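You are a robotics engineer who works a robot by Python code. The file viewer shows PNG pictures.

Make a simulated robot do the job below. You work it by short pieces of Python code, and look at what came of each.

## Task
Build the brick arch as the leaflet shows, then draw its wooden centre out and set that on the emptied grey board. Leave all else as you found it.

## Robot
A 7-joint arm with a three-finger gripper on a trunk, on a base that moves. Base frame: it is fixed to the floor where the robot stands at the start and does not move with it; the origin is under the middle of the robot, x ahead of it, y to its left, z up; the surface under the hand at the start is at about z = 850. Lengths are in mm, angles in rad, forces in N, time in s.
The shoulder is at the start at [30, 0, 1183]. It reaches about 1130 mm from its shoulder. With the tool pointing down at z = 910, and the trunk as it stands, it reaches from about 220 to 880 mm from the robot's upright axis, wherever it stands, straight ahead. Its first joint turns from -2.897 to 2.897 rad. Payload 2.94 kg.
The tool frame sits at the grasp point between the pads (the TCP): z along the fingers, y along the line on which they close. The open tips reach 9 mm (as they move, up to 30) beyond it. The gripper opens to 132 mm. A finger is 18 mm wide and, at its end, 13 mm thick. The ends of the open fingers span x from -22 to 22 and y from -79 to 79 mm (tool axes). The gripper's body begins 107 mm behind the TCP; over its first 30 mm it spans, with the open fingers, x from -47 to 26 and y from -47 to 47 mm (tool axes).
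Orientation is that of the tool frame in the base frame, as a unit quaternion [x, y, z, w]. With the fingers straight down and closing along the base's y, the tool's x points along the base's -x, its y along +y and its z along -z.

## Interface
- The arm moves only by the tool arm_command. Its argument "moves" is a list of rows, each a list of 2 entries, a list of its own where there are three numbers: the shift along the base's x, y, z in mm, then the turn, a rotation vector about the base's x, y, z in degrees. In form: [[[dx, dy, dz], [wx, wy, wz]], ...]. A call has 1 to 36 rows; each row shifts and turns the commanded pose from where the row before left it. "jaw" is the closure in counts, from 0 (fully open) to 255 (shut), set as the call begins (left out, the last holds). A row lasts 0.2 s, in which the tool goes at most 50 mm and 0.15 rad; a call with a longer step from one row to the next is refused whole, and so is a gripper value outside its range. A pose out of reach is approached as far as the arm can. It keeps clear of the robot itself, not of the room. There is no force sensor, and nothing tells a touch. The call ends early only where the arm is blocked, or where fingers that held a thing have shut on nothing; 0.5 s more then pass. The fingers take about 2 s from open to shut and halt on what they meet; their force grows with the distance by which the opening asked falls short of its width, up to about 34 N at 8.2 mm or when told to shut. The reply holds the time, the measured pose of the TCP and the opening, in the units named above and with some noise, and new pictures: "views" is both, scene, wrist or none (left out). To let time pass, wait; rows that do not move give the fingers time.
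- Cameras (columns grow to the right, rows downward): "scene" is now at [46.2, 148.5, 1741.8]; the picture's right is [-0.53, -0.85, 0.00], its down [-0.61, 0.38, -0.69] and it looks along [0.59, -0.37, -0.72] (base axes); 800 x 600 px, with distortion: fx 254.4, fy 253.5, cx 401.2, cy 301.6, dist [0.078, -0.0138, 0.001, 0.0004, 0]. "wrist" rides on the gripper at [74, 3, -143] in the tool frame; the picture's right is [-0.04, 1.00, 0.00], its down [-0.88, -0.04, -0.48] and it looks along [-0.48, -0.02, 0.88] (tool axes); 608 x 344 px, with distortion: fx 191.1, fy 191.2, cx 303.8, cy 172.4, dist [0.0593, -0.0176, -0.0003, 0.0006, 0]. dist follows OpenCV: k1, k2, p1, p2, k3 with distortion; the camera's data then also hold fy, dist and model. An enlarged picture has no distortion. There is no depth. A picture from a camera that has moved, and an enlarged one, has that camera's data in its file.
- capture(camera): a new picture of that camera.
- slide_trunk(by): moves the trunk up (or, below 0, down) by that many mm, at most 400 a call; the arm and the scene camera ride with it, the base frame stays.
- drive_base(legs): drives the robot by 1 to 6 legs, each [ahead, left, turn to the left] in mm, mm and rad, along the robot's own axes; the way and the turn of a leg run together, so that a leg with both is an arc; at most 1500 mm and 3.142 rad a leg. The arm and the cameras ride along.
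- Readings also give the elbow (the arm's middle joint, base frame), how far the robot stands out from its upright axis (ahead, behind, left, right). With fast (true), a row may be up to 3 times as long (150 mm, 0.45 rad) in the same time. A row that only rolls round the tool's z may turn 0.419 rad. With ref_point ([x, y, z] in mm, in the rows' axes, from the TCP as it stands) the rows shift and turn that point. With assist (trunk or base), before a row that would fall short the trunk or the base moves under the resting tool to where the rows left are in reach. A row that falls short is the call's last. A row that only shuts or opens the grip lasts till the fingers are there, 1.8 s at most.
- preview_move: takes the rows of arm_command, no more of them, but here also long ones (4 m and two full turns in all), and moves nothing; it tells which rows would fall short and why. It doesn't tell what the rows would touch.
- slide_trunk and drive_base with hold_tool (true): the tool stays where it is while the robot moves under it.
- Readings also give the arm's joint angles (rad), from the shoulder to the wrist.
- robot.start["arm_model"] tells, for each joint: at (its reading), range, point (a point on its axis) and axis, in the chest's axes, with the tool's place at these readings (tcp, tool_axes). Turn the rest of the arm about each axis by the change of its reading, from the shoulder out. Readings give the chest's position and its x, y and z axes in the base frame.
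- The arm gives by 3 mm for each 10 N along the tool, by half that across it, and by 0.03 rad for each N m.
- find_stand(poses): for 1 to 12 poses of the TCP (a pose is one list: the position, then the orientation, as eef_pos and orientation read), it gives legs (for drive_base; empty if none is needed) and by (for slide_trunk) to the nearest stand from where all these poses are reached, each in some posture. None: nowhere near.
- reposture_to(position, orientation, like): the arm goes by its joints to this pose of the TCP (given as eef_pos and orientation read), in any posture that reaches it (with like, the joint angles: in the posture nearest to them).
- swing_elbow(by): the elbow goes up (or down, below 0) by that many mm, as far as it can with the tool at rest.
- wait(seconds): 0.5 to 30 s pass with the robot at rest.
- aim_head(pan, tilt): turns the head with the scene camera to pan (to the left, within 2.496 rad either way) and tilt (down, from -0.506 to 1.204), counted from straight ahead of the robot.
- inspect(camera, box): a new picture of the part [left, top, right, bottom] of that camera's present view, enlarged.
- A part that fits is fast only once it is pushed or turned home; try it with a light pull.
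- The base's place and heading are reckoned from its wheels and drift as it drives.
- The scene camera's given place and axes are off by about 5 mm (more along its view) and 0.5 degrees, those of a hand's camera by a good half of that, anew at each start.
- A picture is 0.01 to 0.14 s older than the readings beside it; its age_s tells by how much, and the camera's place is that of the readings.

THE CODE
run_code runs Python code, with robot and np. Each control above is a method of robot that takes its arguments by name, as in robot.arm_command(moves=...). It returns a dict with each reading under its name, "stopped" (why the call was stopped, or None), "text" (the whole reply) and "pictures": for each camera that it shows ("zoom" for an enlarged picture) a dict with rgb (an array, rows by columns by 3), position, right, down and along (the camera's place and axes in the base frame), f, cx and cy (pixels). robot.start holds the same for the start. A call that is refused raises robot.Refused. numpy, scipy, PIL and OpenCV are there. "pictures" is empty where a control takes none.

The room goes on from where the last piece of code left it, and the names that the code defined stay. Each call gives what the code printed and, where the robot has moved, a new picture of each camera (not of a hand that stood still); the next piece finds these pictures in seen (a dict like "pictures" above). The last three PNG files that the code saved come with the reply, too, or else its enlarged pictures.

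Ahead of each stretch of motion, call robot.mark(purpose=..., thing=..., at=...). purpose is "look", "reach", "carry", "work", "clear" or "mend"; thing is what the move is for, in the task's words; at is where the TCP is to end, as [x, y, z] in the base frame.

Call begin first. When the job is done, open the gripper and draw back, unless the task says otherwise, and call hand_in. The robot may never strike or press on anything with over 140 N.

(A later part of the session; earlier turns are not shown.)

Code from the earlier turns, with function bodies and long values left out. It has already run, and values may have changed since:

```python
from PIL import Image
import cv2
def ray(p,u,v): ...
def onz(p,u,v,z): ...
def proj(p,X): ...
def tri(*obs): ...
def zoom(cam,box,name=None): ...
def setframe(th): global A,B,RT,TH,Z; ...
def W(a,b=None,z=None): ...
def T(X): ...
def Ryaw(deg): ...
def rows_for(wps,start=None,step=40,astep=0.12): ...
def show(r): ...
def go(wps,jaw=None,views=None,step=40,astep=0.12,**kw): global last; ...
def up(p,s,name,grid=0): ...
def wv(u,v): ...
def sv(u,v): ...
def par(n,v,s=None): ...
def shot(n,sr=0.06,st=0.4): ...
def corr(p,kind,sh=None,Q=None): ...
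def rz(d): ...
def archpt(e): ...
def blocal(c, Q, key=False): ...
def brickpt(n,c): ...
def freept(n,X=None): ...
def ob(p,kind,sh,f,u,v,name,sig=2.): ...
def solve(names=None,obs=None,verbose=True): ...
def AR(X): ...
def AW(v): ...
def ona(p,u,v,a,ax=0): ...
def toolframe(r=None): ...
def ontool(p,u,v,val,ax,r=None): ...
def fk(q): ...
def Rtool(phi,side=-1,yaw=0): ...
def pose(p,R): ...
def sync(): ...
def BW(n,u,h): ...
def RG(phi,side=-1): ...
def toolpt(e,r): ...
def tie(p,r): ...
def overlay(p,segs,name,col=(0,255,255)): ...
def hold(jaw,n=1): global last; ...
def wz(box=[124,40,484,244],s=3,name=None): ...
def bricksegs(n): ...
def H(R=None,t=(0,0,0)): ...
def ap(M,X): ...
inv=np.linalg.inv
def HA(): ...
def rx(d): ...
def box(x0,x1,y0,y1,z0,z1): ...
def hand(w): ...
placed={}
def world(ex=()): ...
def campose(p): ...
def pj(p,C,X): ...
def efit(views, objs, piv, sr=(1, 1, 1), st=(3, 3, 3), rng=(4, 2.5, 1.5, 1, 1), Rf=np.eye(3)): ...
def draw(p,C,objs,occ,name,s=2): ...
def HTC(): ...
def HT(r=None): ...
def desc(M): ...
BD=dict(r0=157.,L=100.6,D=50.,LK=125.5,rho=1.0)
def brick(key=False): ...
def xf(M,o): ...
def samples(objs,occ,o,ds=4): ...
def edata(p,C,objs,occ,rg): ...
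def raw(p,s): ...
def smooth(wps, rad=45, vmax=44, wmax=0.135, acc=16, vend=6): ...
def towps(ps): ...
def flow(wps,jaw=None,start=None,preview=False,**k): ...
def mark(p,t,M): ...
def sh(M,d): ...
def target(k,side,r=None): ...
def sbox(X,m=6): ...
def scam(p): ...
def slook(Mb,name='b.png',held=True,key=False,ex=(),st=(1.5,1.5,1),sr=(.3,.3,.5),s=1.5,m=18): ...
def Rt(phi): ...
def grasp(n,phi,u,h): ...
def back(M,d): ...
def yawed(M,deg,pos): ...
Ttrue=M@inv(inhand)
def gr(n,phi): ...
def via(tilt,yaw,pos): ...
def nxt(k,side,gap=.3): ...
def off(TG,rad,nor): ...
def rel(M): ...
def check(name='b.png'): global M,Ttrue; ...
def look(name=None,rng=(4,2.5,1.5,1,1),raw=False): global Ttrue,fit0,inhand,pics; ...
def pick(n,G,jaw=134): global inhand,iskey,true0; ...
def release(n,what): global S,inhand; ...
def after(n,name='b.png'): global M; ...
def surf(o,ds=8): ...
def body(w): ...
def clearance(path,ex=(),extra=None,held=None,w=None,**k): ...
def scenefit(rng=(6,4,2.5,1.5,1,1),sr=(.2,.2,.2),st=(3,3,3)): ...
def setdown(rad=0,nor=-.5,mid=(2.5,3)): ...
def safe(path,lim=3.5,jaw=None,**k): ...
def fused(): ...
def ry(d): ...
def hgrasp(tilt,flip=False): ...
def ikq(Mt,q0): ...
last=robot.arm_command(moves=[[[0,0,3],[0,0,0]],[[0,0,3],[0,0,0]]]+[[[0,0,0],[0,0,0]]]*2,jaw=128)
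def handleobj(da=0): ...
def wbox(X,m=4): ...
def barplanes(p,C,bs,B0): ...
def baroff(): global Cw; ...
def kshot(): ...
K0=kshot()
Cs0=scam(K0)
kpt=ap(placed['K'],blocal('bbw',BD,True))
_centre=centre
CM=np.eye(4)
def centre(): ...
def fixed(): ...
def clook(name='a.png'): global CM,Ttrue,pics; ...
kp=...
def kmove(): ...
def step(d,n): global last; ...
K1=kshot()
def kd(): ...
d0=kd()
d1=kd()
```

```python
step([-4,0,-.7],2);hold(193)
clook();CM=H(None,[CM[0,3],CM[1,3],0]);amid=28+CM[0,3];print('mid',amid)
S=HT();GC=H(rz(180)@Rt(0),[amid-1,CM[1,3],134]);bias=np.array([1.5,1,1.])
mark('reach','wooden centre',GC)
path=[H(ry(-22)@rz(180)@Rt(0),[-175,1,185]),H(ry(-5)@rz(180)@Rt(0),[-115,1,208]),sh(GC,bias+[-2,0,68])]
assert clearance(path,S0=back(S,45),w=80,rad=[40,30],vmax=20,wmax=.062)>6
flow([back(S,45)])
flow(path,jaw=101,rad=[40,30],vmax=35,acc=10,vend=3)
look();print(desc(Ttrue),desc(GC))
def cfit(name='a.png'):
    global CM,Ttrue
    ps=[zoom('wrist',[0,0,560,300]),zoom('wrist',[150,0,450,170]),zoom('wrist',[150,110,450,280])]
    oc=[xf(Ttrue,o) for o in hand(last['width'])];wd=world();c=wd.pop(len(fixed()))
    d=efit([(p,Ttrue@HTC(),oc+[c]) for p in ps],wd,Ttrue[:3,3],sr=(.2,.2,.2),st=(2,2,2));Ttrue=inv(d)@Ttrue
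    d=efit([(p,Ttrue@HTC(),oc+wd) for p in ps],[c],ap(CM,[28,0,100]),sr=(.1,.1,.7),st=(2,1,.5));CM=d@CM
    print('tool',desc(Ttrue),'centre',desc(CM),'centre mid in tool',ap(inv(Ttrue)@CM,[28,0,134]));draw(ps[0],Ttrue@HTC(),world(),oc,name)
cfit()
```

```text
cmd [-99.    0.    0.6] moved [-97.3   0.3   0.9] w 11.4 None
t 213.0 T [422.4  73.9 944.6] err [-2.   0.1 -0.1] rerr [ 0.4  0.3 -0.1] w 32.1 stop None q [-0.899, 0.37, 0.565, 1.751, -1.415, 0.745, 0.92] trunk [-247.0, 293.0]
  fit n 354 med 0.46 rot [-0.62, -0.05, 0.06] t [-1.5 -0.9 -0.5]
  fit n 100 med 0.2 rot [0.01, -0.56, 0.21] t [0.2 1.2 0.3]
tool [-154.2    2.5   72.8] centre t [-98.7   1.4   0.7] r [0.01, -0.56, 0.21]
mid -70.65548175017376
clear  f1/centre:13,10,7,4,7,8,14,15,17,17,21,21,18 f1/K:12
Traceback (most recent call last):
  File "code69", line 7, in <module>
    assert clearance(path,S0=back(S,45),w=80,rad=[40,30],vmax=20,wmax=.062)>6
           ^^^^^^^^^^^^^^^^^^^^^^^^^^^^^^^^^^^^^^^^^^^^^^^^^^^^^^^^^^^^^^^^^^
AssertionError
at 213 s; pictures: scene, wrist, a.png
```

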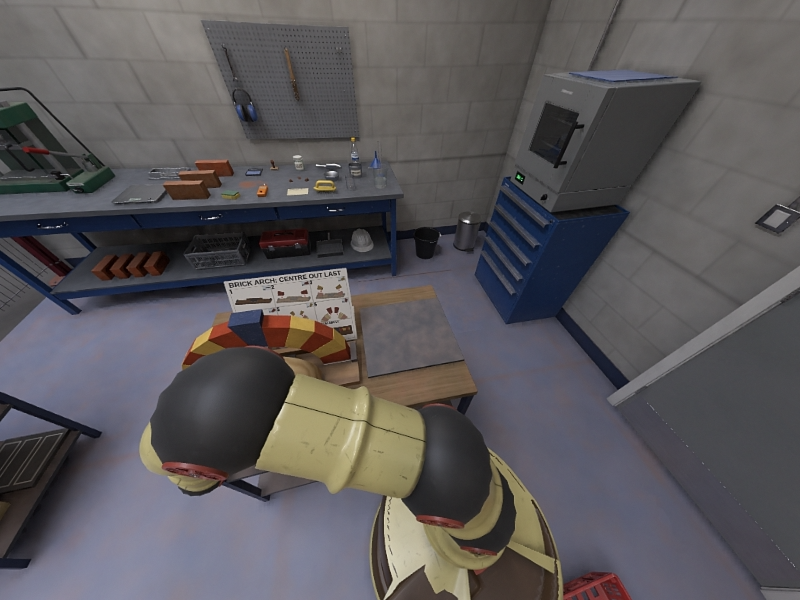

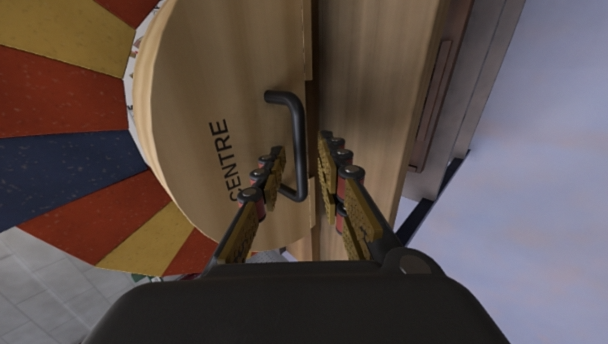

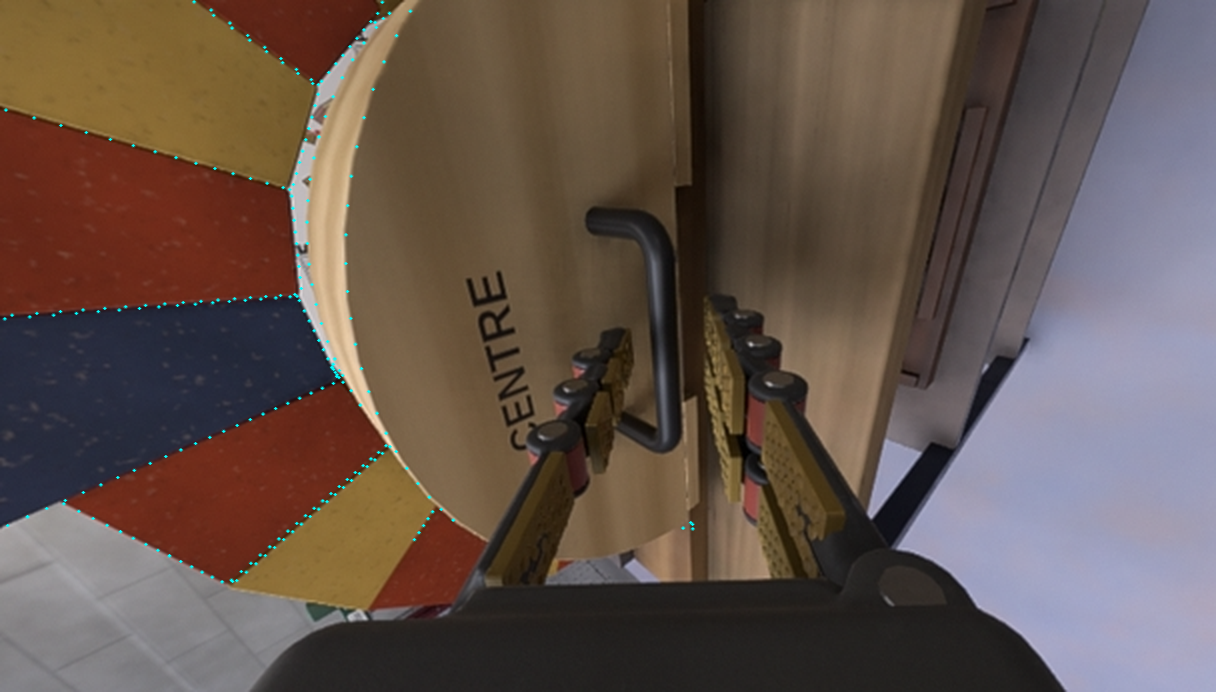

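```python
CM=H(None,[-97,1,0]);amid=-69;GC=H(rz(180)@Rt(0),[amid-1,1,134])
path=[H(ry(-22)@rz(180)@Rt(0),[-195,1,200]),H(ry(-5)@rz(180)@Rt(0),[-120,1,215]),sh(GC,bias+[-3,0,68])]
assert clearance(path,S0=back(S,48),w=80,rad=[40,30],vmax=20,wmax=.062)>10
flow([back(S,48)])
flow(path,jaw=101,rad=[40,30],vmax=35,acc=10,vend=3)
look();print(desc(Ttrue),desc(GC))
def cfit(name='a.png'):
    global CM,Ttrue
    ps=[zoom('wrist',[0,0,560,300]),zoom('wrist',[150,0,450,170]),zoom('wrist',[150,110,450,280])]
    oc=[xf(Ttrue,o) for o in hand(last['width'])];wd=world();c=wd.pop(len(fixed()))
    d=efit([(p,Ttrue@HTC(),oc+[c]) for p in ps],wd,Ttrue[:3,3],sr=(.2,.2,.2),st=(2,2,2));Ttrue=inv(d)@Ttrue
    d=efit([(p,Ttrue@HTC(),oc+wd) for p in ps],[c],ap(CM,[28,0,100]),sr=(.1,.1,.7),st=(2,1,.5));CM=d@CM
    print('tool',desc(Ttrue),'centre',desc(CM),'centre mid in tool',ap(inv(Ttrue)@CM,[28,0,134]));draw(ps[0],Ttrue@HTC(),world(),oc,name)
cfit()
```

```text
clear  f1/centre:18,18,15,17,19,24,25,27,29,30,28,28,25,19 f1/K:11
t 214.0 T [388.8  74.9 978.8] err [0.4 0.8 0.3] rerr [0.1 0.  0.1] w 32.1 stop None q [-0.962, 0.305, 0.534, 1.803, -1.323, 0.78, 0.867] trunk [-247.0, 293.0]
t 216.3 T [ 505.5   72.  1074.6] err [ 1.1 -0.7  0.6] rerr [-0.2  0.3  0.3] w 79.6 stop None q [-0.489, 0.508, 0.119, 1.515, 0.002, 0.998, -0.738] trunk [-247.0, 293.0]
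  fit n 852 med 0.3 rot [0.25, -0.49, 0.1] t [-0.4  1.5 -1.3]
t [-70.   -0.2 205. ] r [126.91, -126.41, -0.35] t [-70.   1. 134.] r [127.28, -127.28, -0.0]
  fit n 841 med 0.26 rot [-0.18, -0.27, 0.01] t [-1.2 -0.7  2.1]
  fit n 166 med 0.28 rot [-0.01, 0.03, 0.14] t [ 1.9 -0.8  0.9]
tool t [-68.8   0.4 202.9] r [126.85, -126.37, -0.84] centre t [-95.2   0.1   0.9] r [-0.01, 0.03, 0.14] centre mid in tool [-0.1 -3.  68. ]
at 216 s; pictures: scene, wrist, a.png
```

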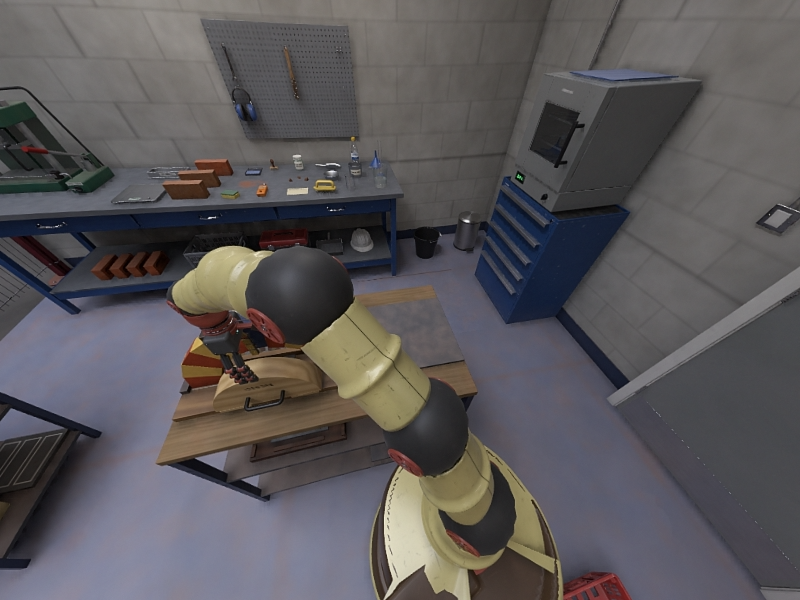

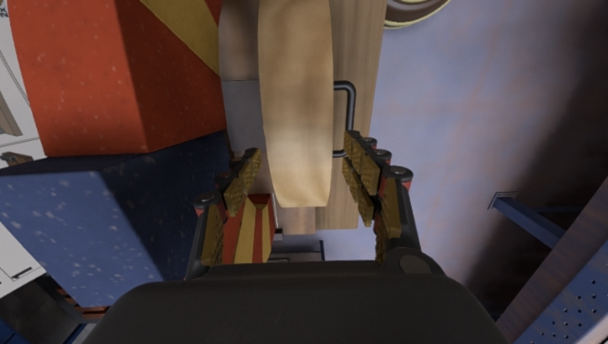

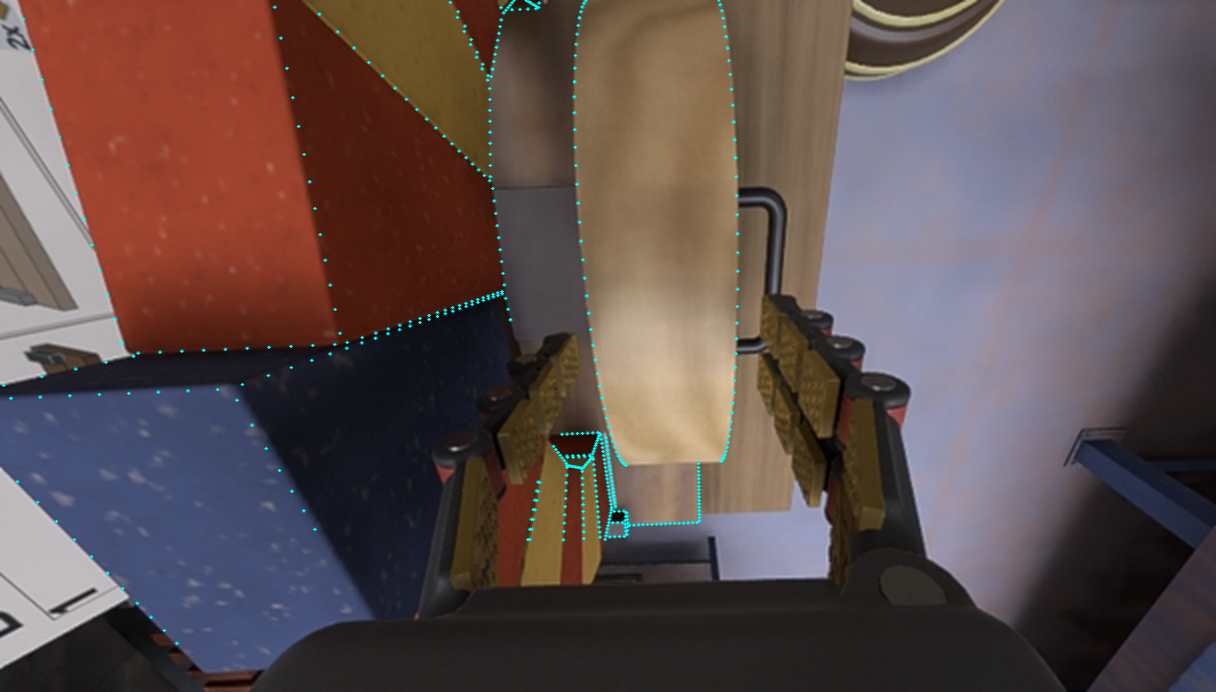

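```python
GC=H(rz(180.1)@Rt(0),[-68,0,131])
flow([GC],start=Ttrue,vmax=16,acc=6,vend=2)
look();cfit()
hold(255);look();cfit()
sb=up(zoom('scene',[345,280,485,390]),1.5,'b.png')
```

```text
t 218.1 T [ 504.7   72.9 1000.3] err [-1.6  1.3 -2.4] rerr [-0.2 -0.  -0. ] w 79.6 stop None q [-0.494, 0.555, 0.182, 1.539, -0.017, 0.852, -0.721] trunk [-247.0, 293.0]
  fit n 277 med 0.21 rot [0.35, -0.12, -0.1] t [-2.   2.   0.1]
  fit n 215 med 0.34 rot [-0.09, -0.17, -0.03] t [-0.5 -0.1  0.4]
  fit n 102 med 0.12 rot [-0.0, 0.0, -0.06] t [ 0.6 -0.2 -0.3]
tool t [-68.7   0.3 128.8] r [-127.55, 126.9, -0.93] centre t [-94.6  -0.1   0.6] r [-0.02, 0.03, 0.08] centre mid in tool [ 0.4 -2.3 -5.8]
t 219.2 T [ 506.8   71.  1002.6] err [ 0.5 -0.6 -0.1] rerr [-0.  -0.4  0. ] w 69.9 stop None q [-0.494, 0.552, 0.183, 1.543, -0.019, 0.846, -0.719] trunk [-247.0, 293.0]
  fit n 253 med 0.24 rot [0.06, -0.37, -0.06] t [-2.   0.6  2.2]
  fit n 199 med 0.19 rot [0.03, -0.12, -0.05] t [ 0.4  0.1 -0.1]
  fit n 101 med 0.13 rot [0.0, -0.01, 0.12] t [-0.5  0.1 -0.4]
tool t [-67.5  -0.4 129.5] r [-127.39, 126.56, -0.77] centre t [-95.1  -0.1   0.2] r [-0.02, 0.02, 0.2] centre mid in tool [-0.5 -0.5 -4.7]
at 219 s; pictures: scene, wrist, a.png, b.png
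```

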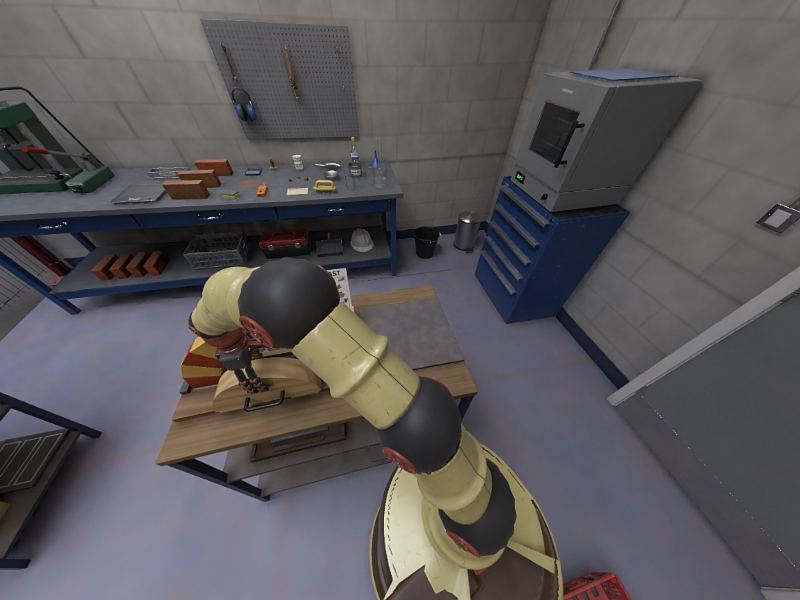

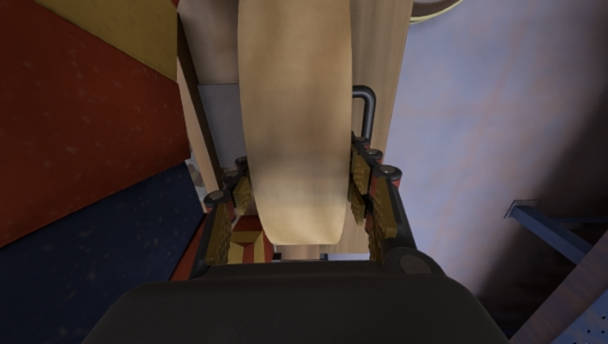

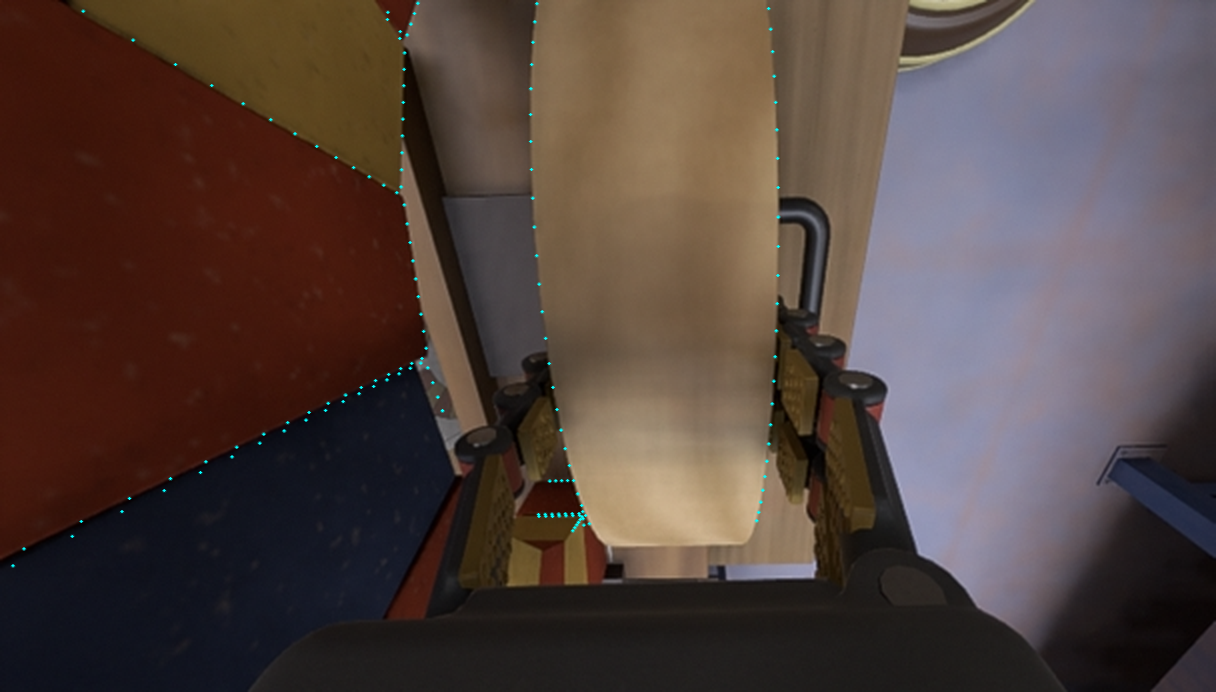

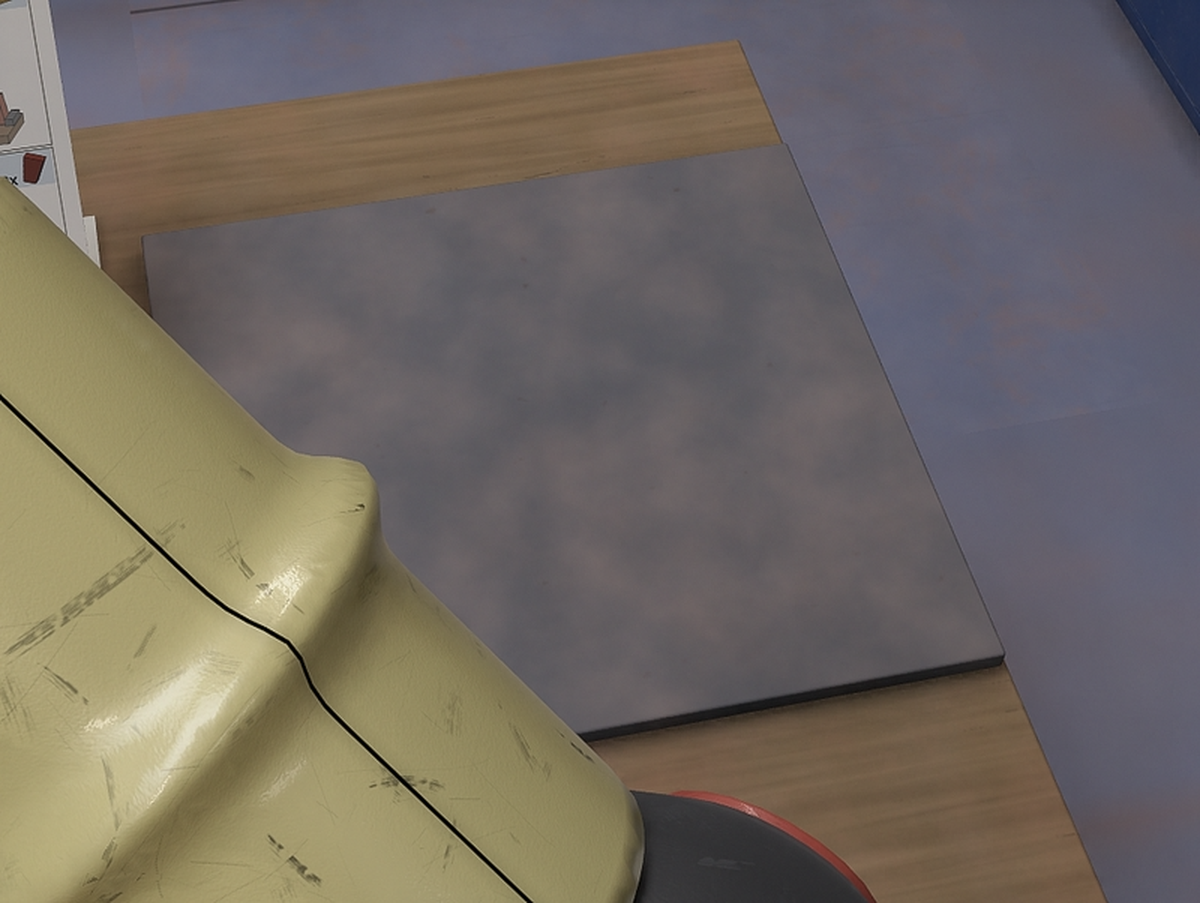

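```python
cs=np.array([ona(corr(sb,'s'),*uv,-11.7,2) for uv in[(143,237),(786,143),(1004,654)]]);print(cs);bc=(cs[0]+cs[2])/2;print(bc)
ref=zoom('wrist',[200,0,440,260]);IC=inv(Ttrue)@CM;S=HT();heldc=xf(IC,dict(V=np.r_[_centre()['V'],box(-6.3,62,-150,150,0,12)['V'],box(-51,-6,-56,56,54,66)['V']],E=[]))
GB=sh(S,[bc[0]+5-ap(CM,[28,0,0])[0],bc[1]-CM[1,3],-11.7]);print(GB[:3,3])
P1=sh(S,[-32,0,28]);path=[sh(S,[-45,-250,35]),sh(S,[-42,bc[1],35]),sh(GB,[0,0,45]),sh(GB,[0,0,18])]
clearance(path,S0=P1,held=heldc,ex=['centre','handle'],rad=[80,70,20])
flow([P1]+path+[GB],preview=True)
mark('carry','wooden centre',GB)
flow([sh(S,[-2,0,12]),P1],rad=6,vmax=12,acc=5,vend=2)
def slip():
    p=zoom('wrist',[200,0,440,260]);hd=hand(last['width'])
    a=efit([(ref,HTC(),hd)],[xf(IC,_centre())],[0,0,10],sr=(.3,1,.3),st=(2,1,3));b=efit([(p,HTC(),hd)],[xf(IC,_centre())],[0,0,10],sr=(.3,1,.3),st=(2,1,3))
    Image.fromarray(np.concatenate([ref['rgb'],p['rgb']],1)).save('a.png');d=b@inv(a);print('slip',desc(d));return np.linalg.norm(d[:3,3])
if slip()<3 and last['width']>66:
    flow(path,rad=[80,70,20],vmax=36,acc=9,vend=3);slip()
    sb=up(zoom('scene',[335,270,485,390]),1.2,'b.png')
```

```text
[[ 270.3 -319.3  -11.7]
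 [ 271.  -696.2  -11.7]
 [ -76.8 -695.1  -11.7]]
[  96.8 -507.2  -11.7]
[  99.8 -506.8  119.9]
clear  held/plank:31,31,33,34,35,36,37,37,38,38,38,38 held/table:48,48,48,47,47,33,20
20 every row is in reach
t 220.9 T [ 473.6   73.  1029.8] err [-1.2  1.8 -0.8] rerr [-0.2  0.3 -0.1] w 69.9 stop None q [-0.534, 0.475, 0.185, 1.6, -0.017, 0.866, -0.682] trunk [-247.0, 293.0]
  fit n 46 med 0.1 rot [0.02, -0.01, 0.02] t [-0.  -0.   0.2]
  fit n 45 med 0.07 rot [0.02, 0.04, -0.02] t [0.1 0.  0.3]
slip t [0.1 0.  0.1] r [0.0, 0.04, -0.04]
t 227.2 T [ 673.2 -437.1 1008.6] err [ 0.8  0.  -0.3] rerr [ 0.5 -0.3 -0.1] w 69.9 stop None q [0.396, 0.424, 0.257, 1.653, 0.014, 0.778, -1.632] trunk [-247.0, 293.0]
  fit n 46 med 0.1 rot [0.02, -0.01, 0.02] t [-0.  -0.   0.2]
  fit n 45 med 0.06 rot [0.01, -0.02, -0.05] t [-0.   0.1  0.2]
slip t [-0.   0.1  0. ] r [-0.01, -0.01, -0.07]
at 227 s; pictures: scene, wrist, a.png, b.png
```

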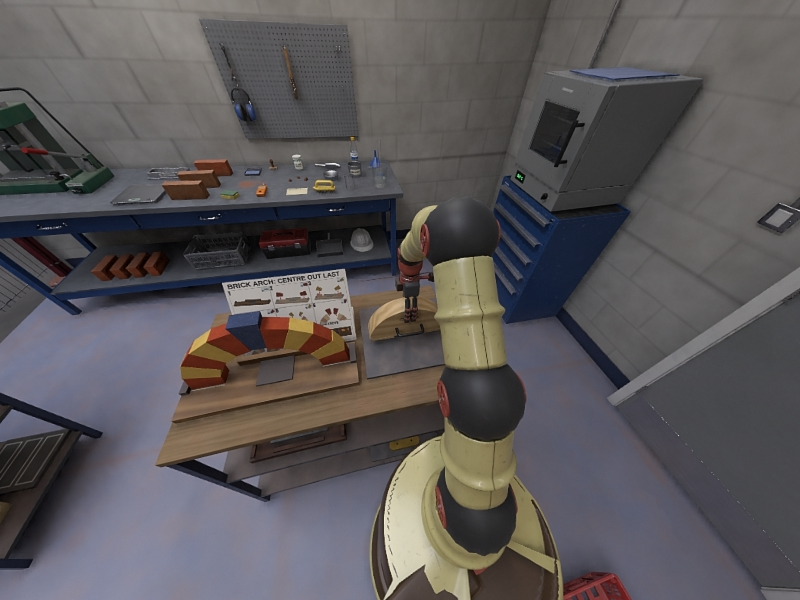

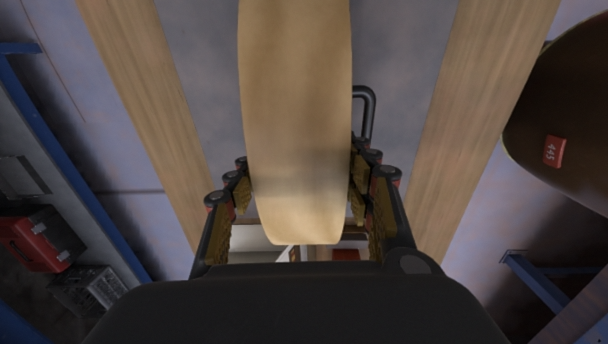

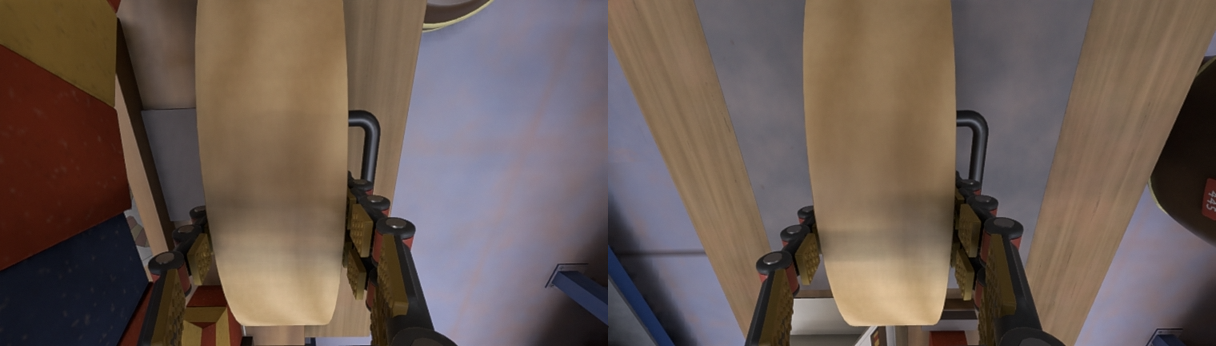

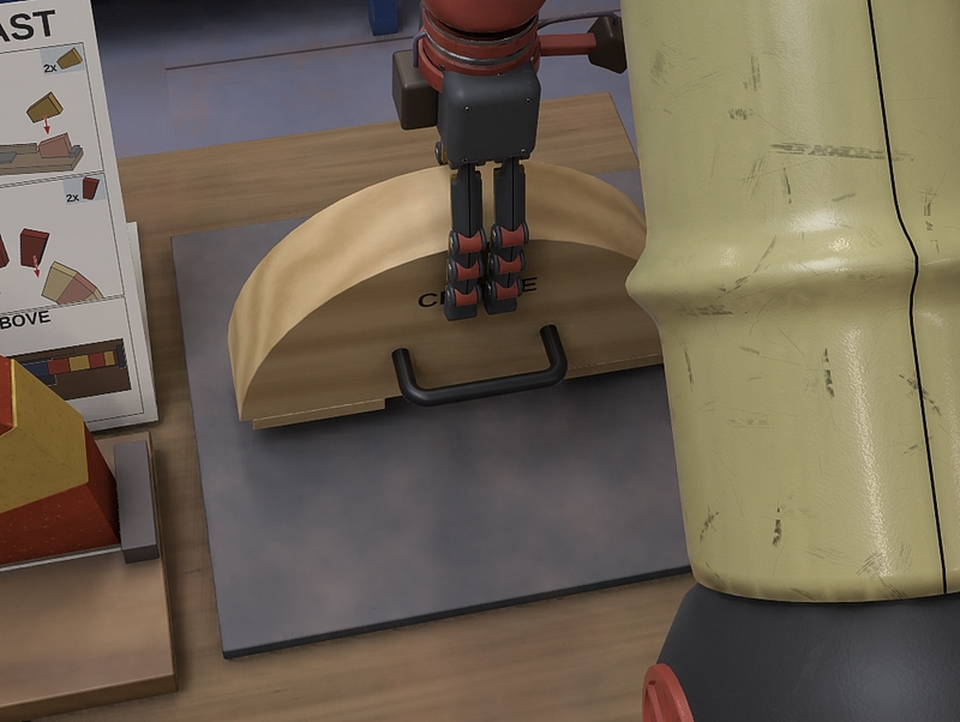

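```python
flow([sh(GB,[0,0,-3.5])],vmax=7,acc=3,vend=1.5)
slip()
sb=up(zoom('scene',[355,295,445,360]),1.2,'a.png')
```

```text
t 228.6 T [ 670.4 -438.   990.7] err [-1.9 -0.9  3.3] rerr [-0.1  0.2 -0.1] w 69.9 stop None q [0.393, 0.447, 0.271, 1.649, 0.002, 0.754, -1.62] trunk [-247.0, 293.0]
  fit n 46 med 0.1 rot [0.02, -0.01, 0.02] t [-0.  -0.   0.2]
  fit n 45 med 0.06 rot [0.01, -0.01, -0.04] t [-0.   0.   0.2]
slip t [0. 0. 0.] r [-0.01, -0.01, -0.05]
at 229 s; pictures: scene, wrist, a.png
```

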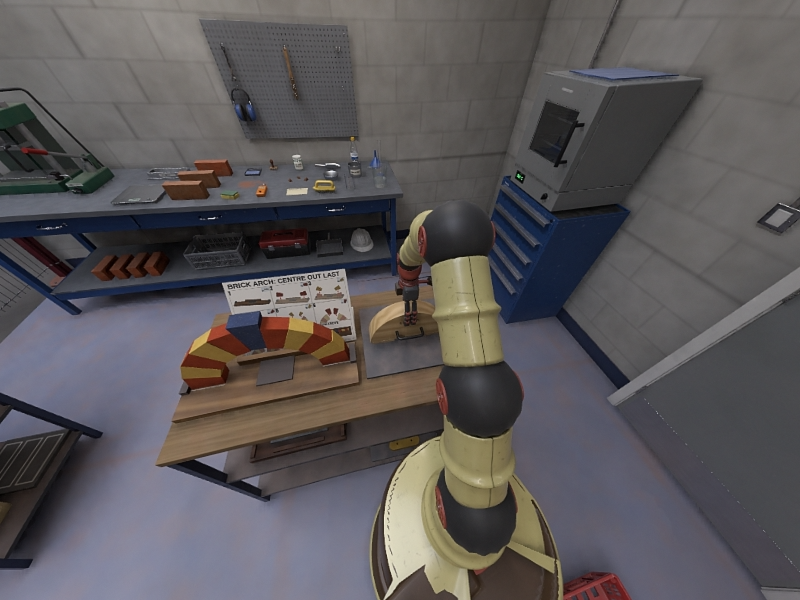

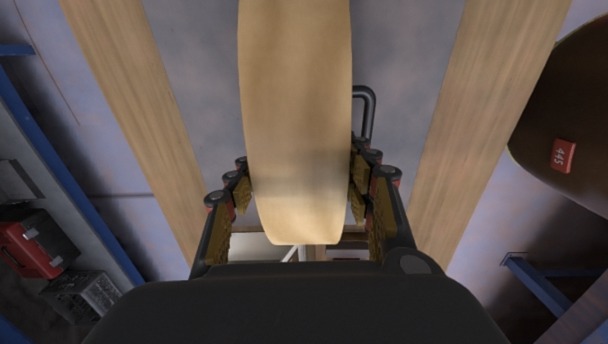

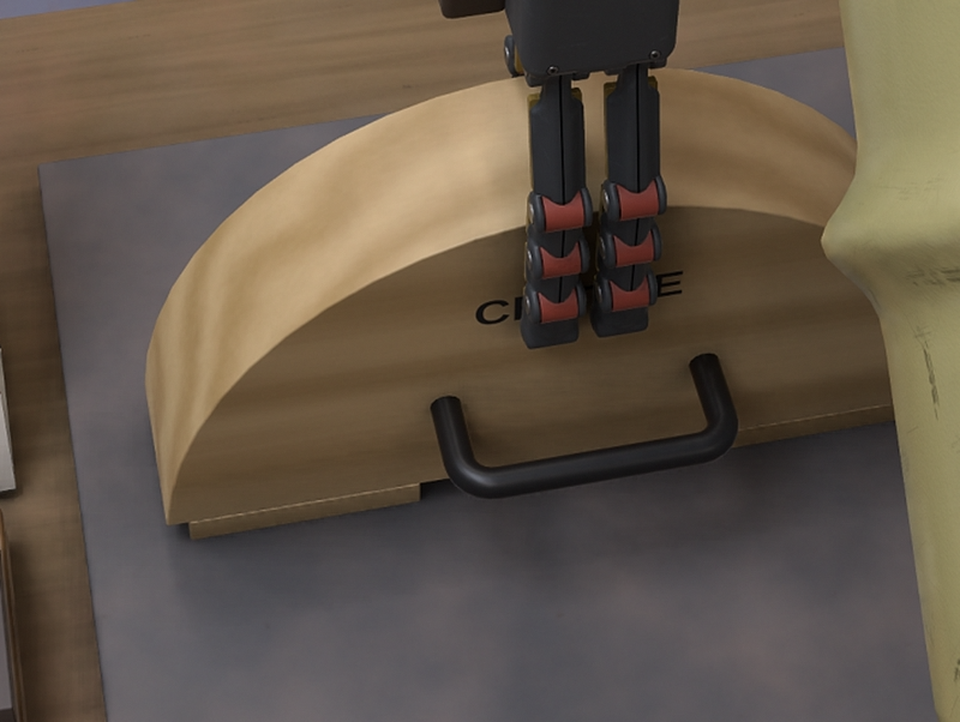

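```python
S=HT();E=sh(S,[-90,-60,190]);mark('clear','wooden centre',E)
hold(0,3)
if last['width']<78: hold(0,2)
assert last['width']>76
flow([sh(S,[0,0,110]),E],rad=40)
CM=H(None,[S[0,3]-28,S[1,3],-11.7])
for n in ['R0','R1','R2','R3','R4','K','L4','L3','L2','L1','L0']:
    import io,contextlib
    with contextlib.redirect_stdout(io.StringIO()):
        M=slook(placed[n],None,held=False,ex=[n],st=(1.5,1.5,1.5),sr=(.5,.5,.5),key=n=='K')
    placed[n]=M;TG=target(5,-1,159.6) if n=='K' else target(int(n[1]),1 if n[0]=='L' else -1,159.6);print(n,end='');rel(M)
z=up(zoom('scene',[170,275,370,410]),2,'a.png')
z=up(zoom('scene',[345,275,485,385]),1.2,'b.png')
```

```text
t 230.3 T [ 671.9 -437.4  988.3] err [-0.5 -0.2  0.9] rerr [-0.2  0.1 -0.1] w 132.1 stop None q [0.391, 0.45, 0.272, 1.648, 0.0, 0.749, -1.618] trunk [-247.0, 293.0]
t 233.0 T [ 579.7 -498.2 1179.4] err [-0.3 -0.7 -1.3] rerr [-0.1 -0.1 -0. ] w 132.1 stop None q [0.518, 0.11, 0.175, 1.784, 0.002, 1.052, -1.745] trunk [-247.0, 293.0]
R0  vs target: a 0.4 out 1.3 up -0.7 rot [-0.06, 0.07, 0.23]
R1  vs target: a -1.0 out 3.1 up 0.1 rot [-0.42, 0.47, 0.25]
R2  vs target: a -0.5 out 1.3 up -0.6 rot [-0.46, 0.69, -0.03]
R3  vs target: a 0.4 out -0.3 up -0.9 rot [-0.11, -0.06, 0.38]
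R4  vs target: a -1.3 out 0.2 up -0.8 rot [0.03, -0.24, 0.37]
K  vs target: a 1.8 out 1.4 up -0.5 rot [0.15, -0.34, -1.43]
L4  vs target: a 0.4 out 0.3 up 1.5 rot [-0.11, -0.47, 0.15]
L3  vs target: a 0.9 out -0.7 up -0.1 rot [-0.37, -0.45, 0.04]
L2  vs target: a 0.3 out 0.2 up 0.4 rot [-0.53, -0.15, -0.18]
L1  vs target: a -0.4 out 1.2 up -0.2 rot [-0.31, -0.01, 0.02]
L0  vs target: a -0.9 out 1.0 up -0.2 rot [0.15, -0.23, -0.1]
at 233 s; pictures: scene, wrist, a.png, b.png
```

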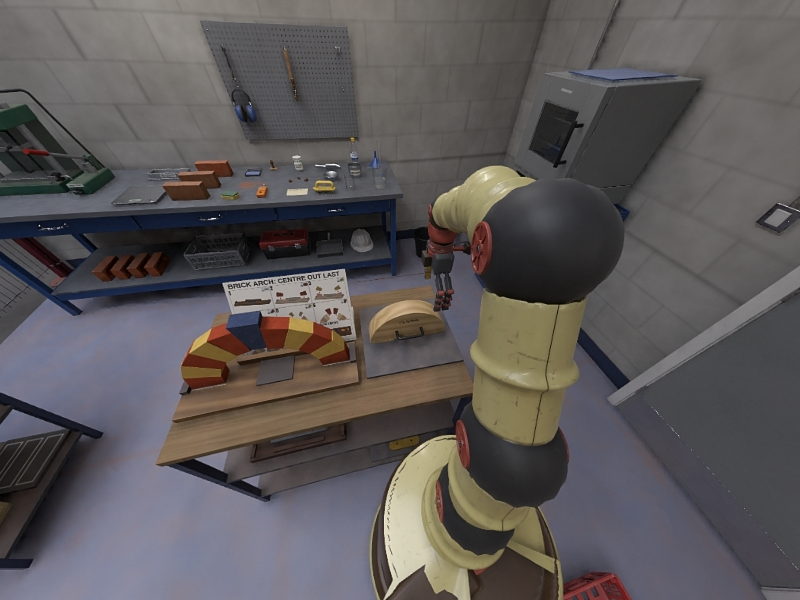

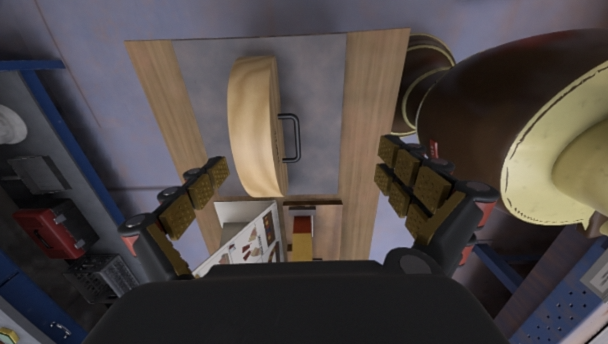

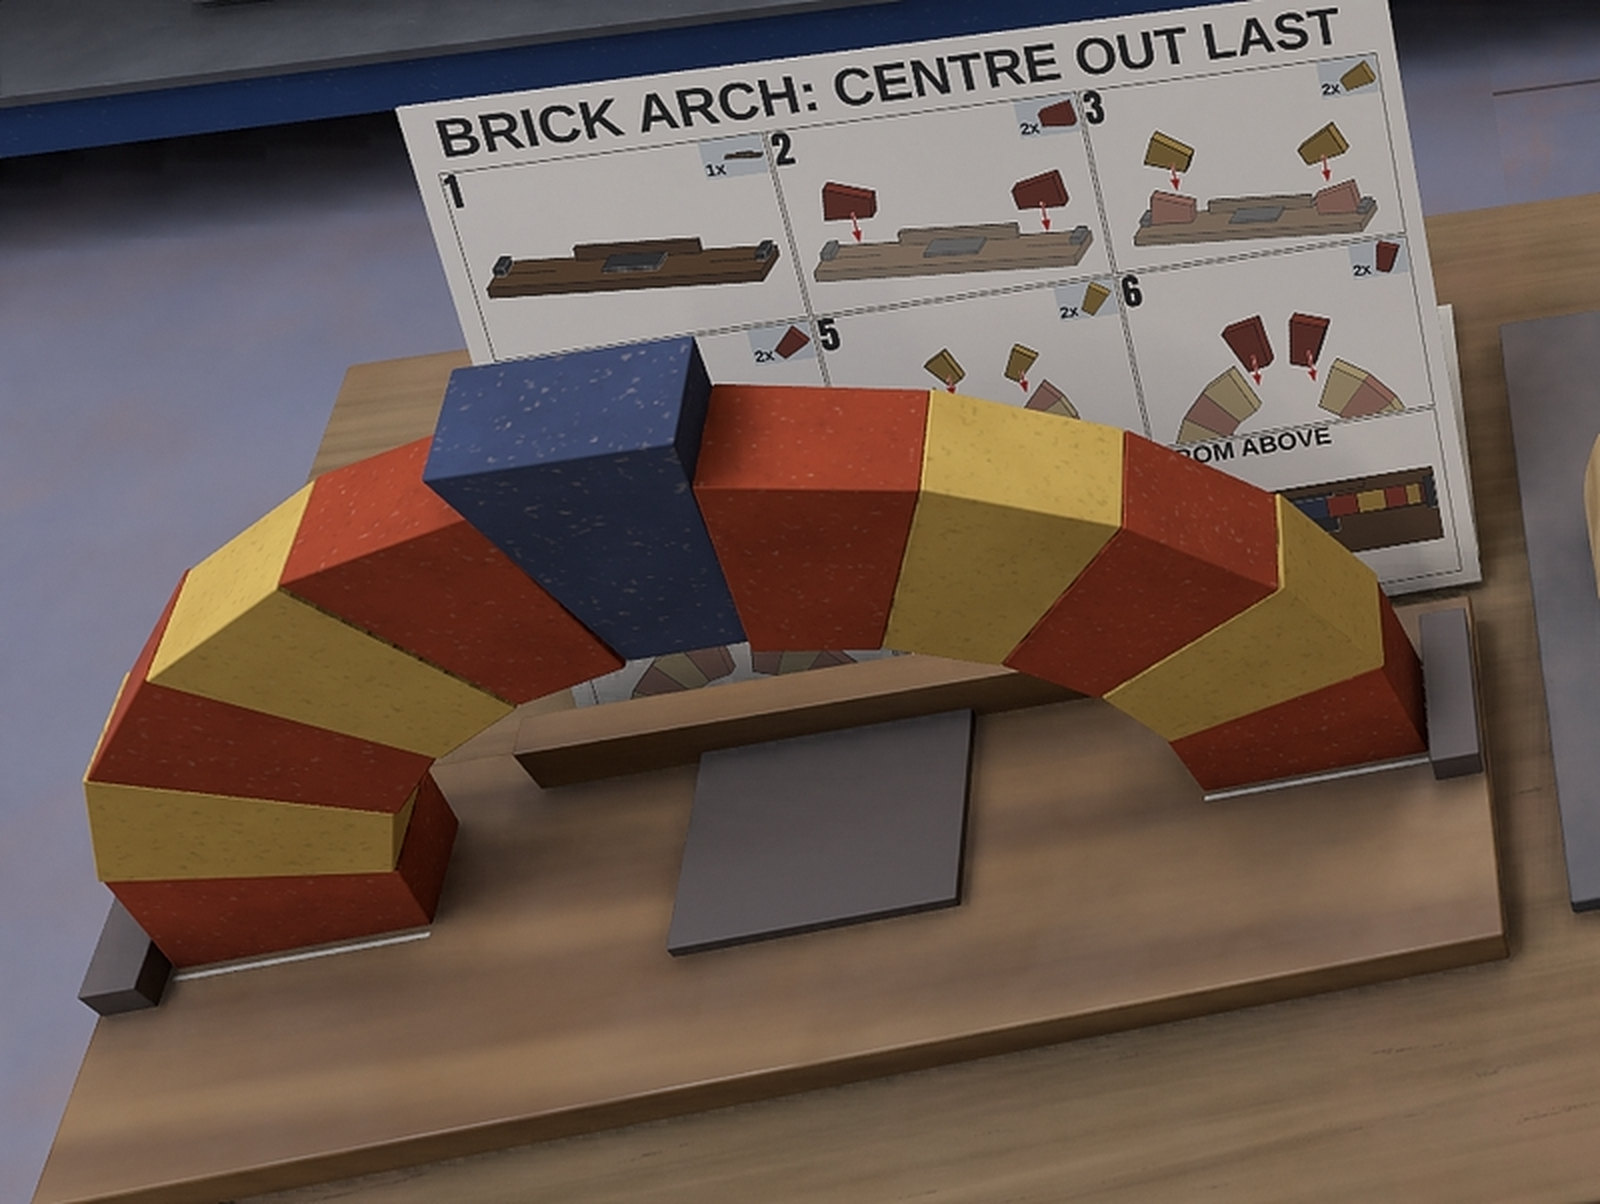

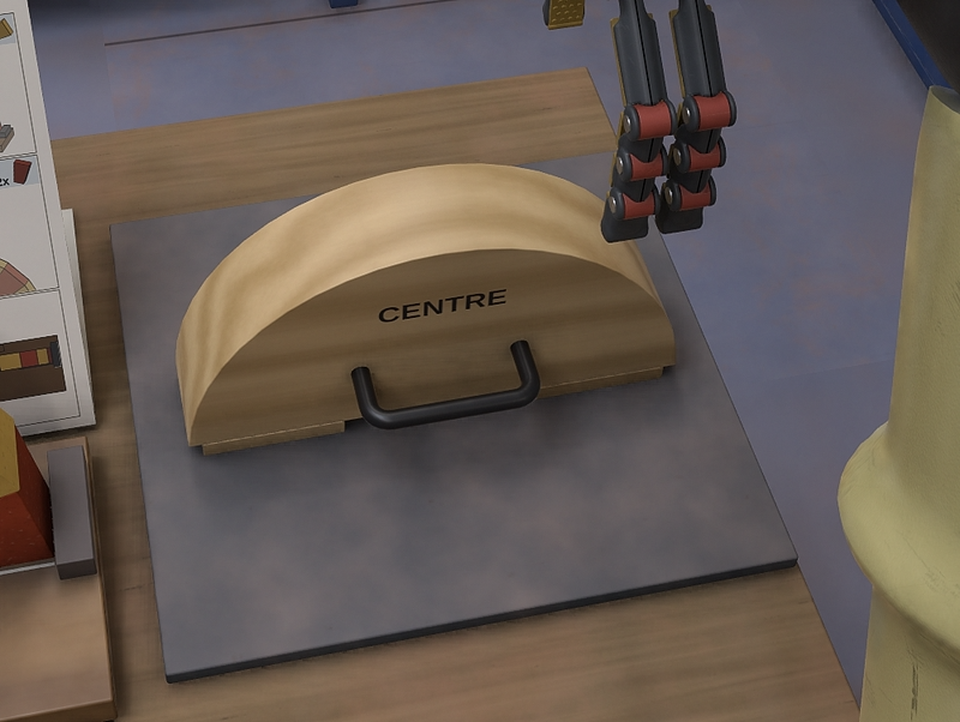

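```python
a=kd();robot.wait(seconds=3);b=kd();print((b-a).round(2).tolist())
Image.fromarray(zoom('scene',[170,260,480,420])['rgb']).save('a.png')
```

```text
[[0.0, -0.009999999776482582], [0.03999999910593033, -0.029999999329447746], [0.029999999329447746, -0.009999999776482582], [0.0, -0.019999999552965164]]
at 236 s; pictures: scene, wrist, a.png
```

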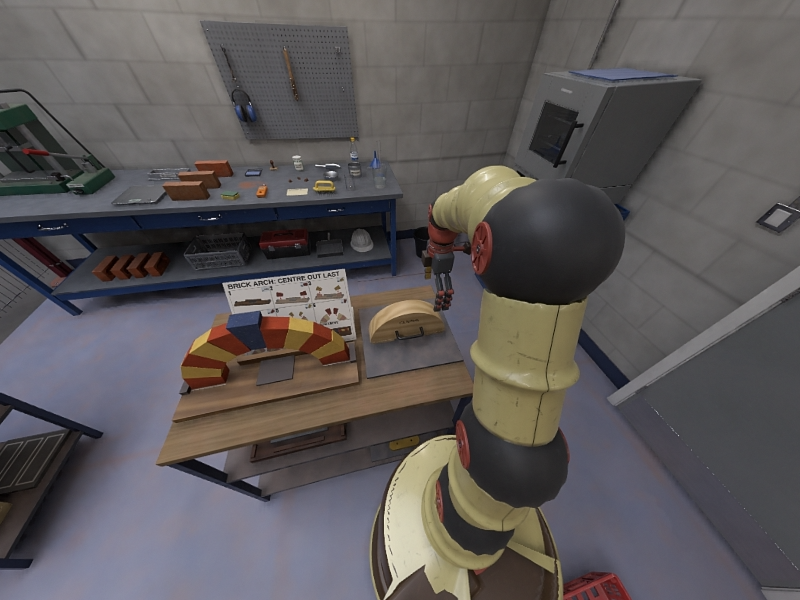

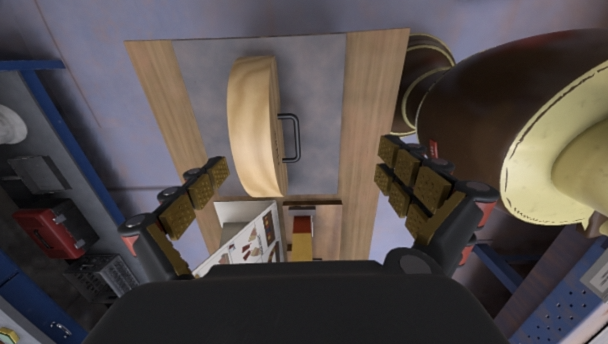

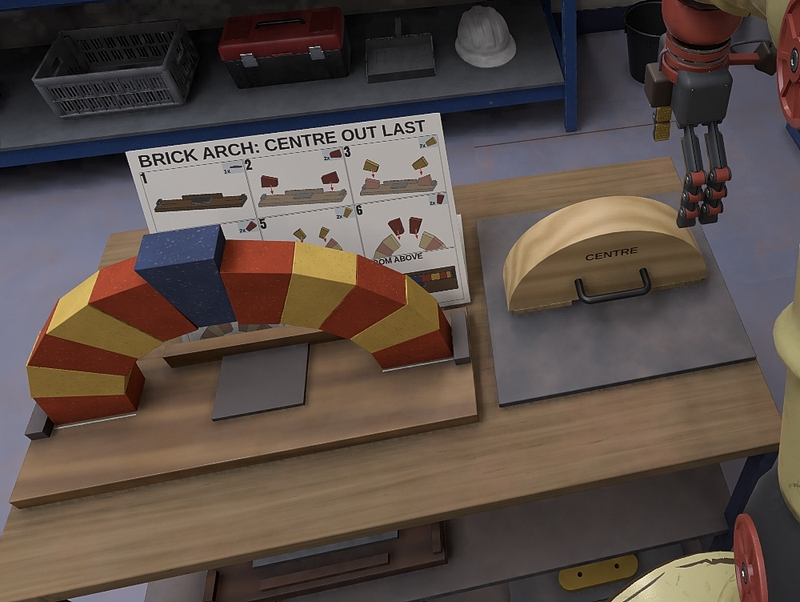

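Request:
hand_in()

```text
Handed in.
```

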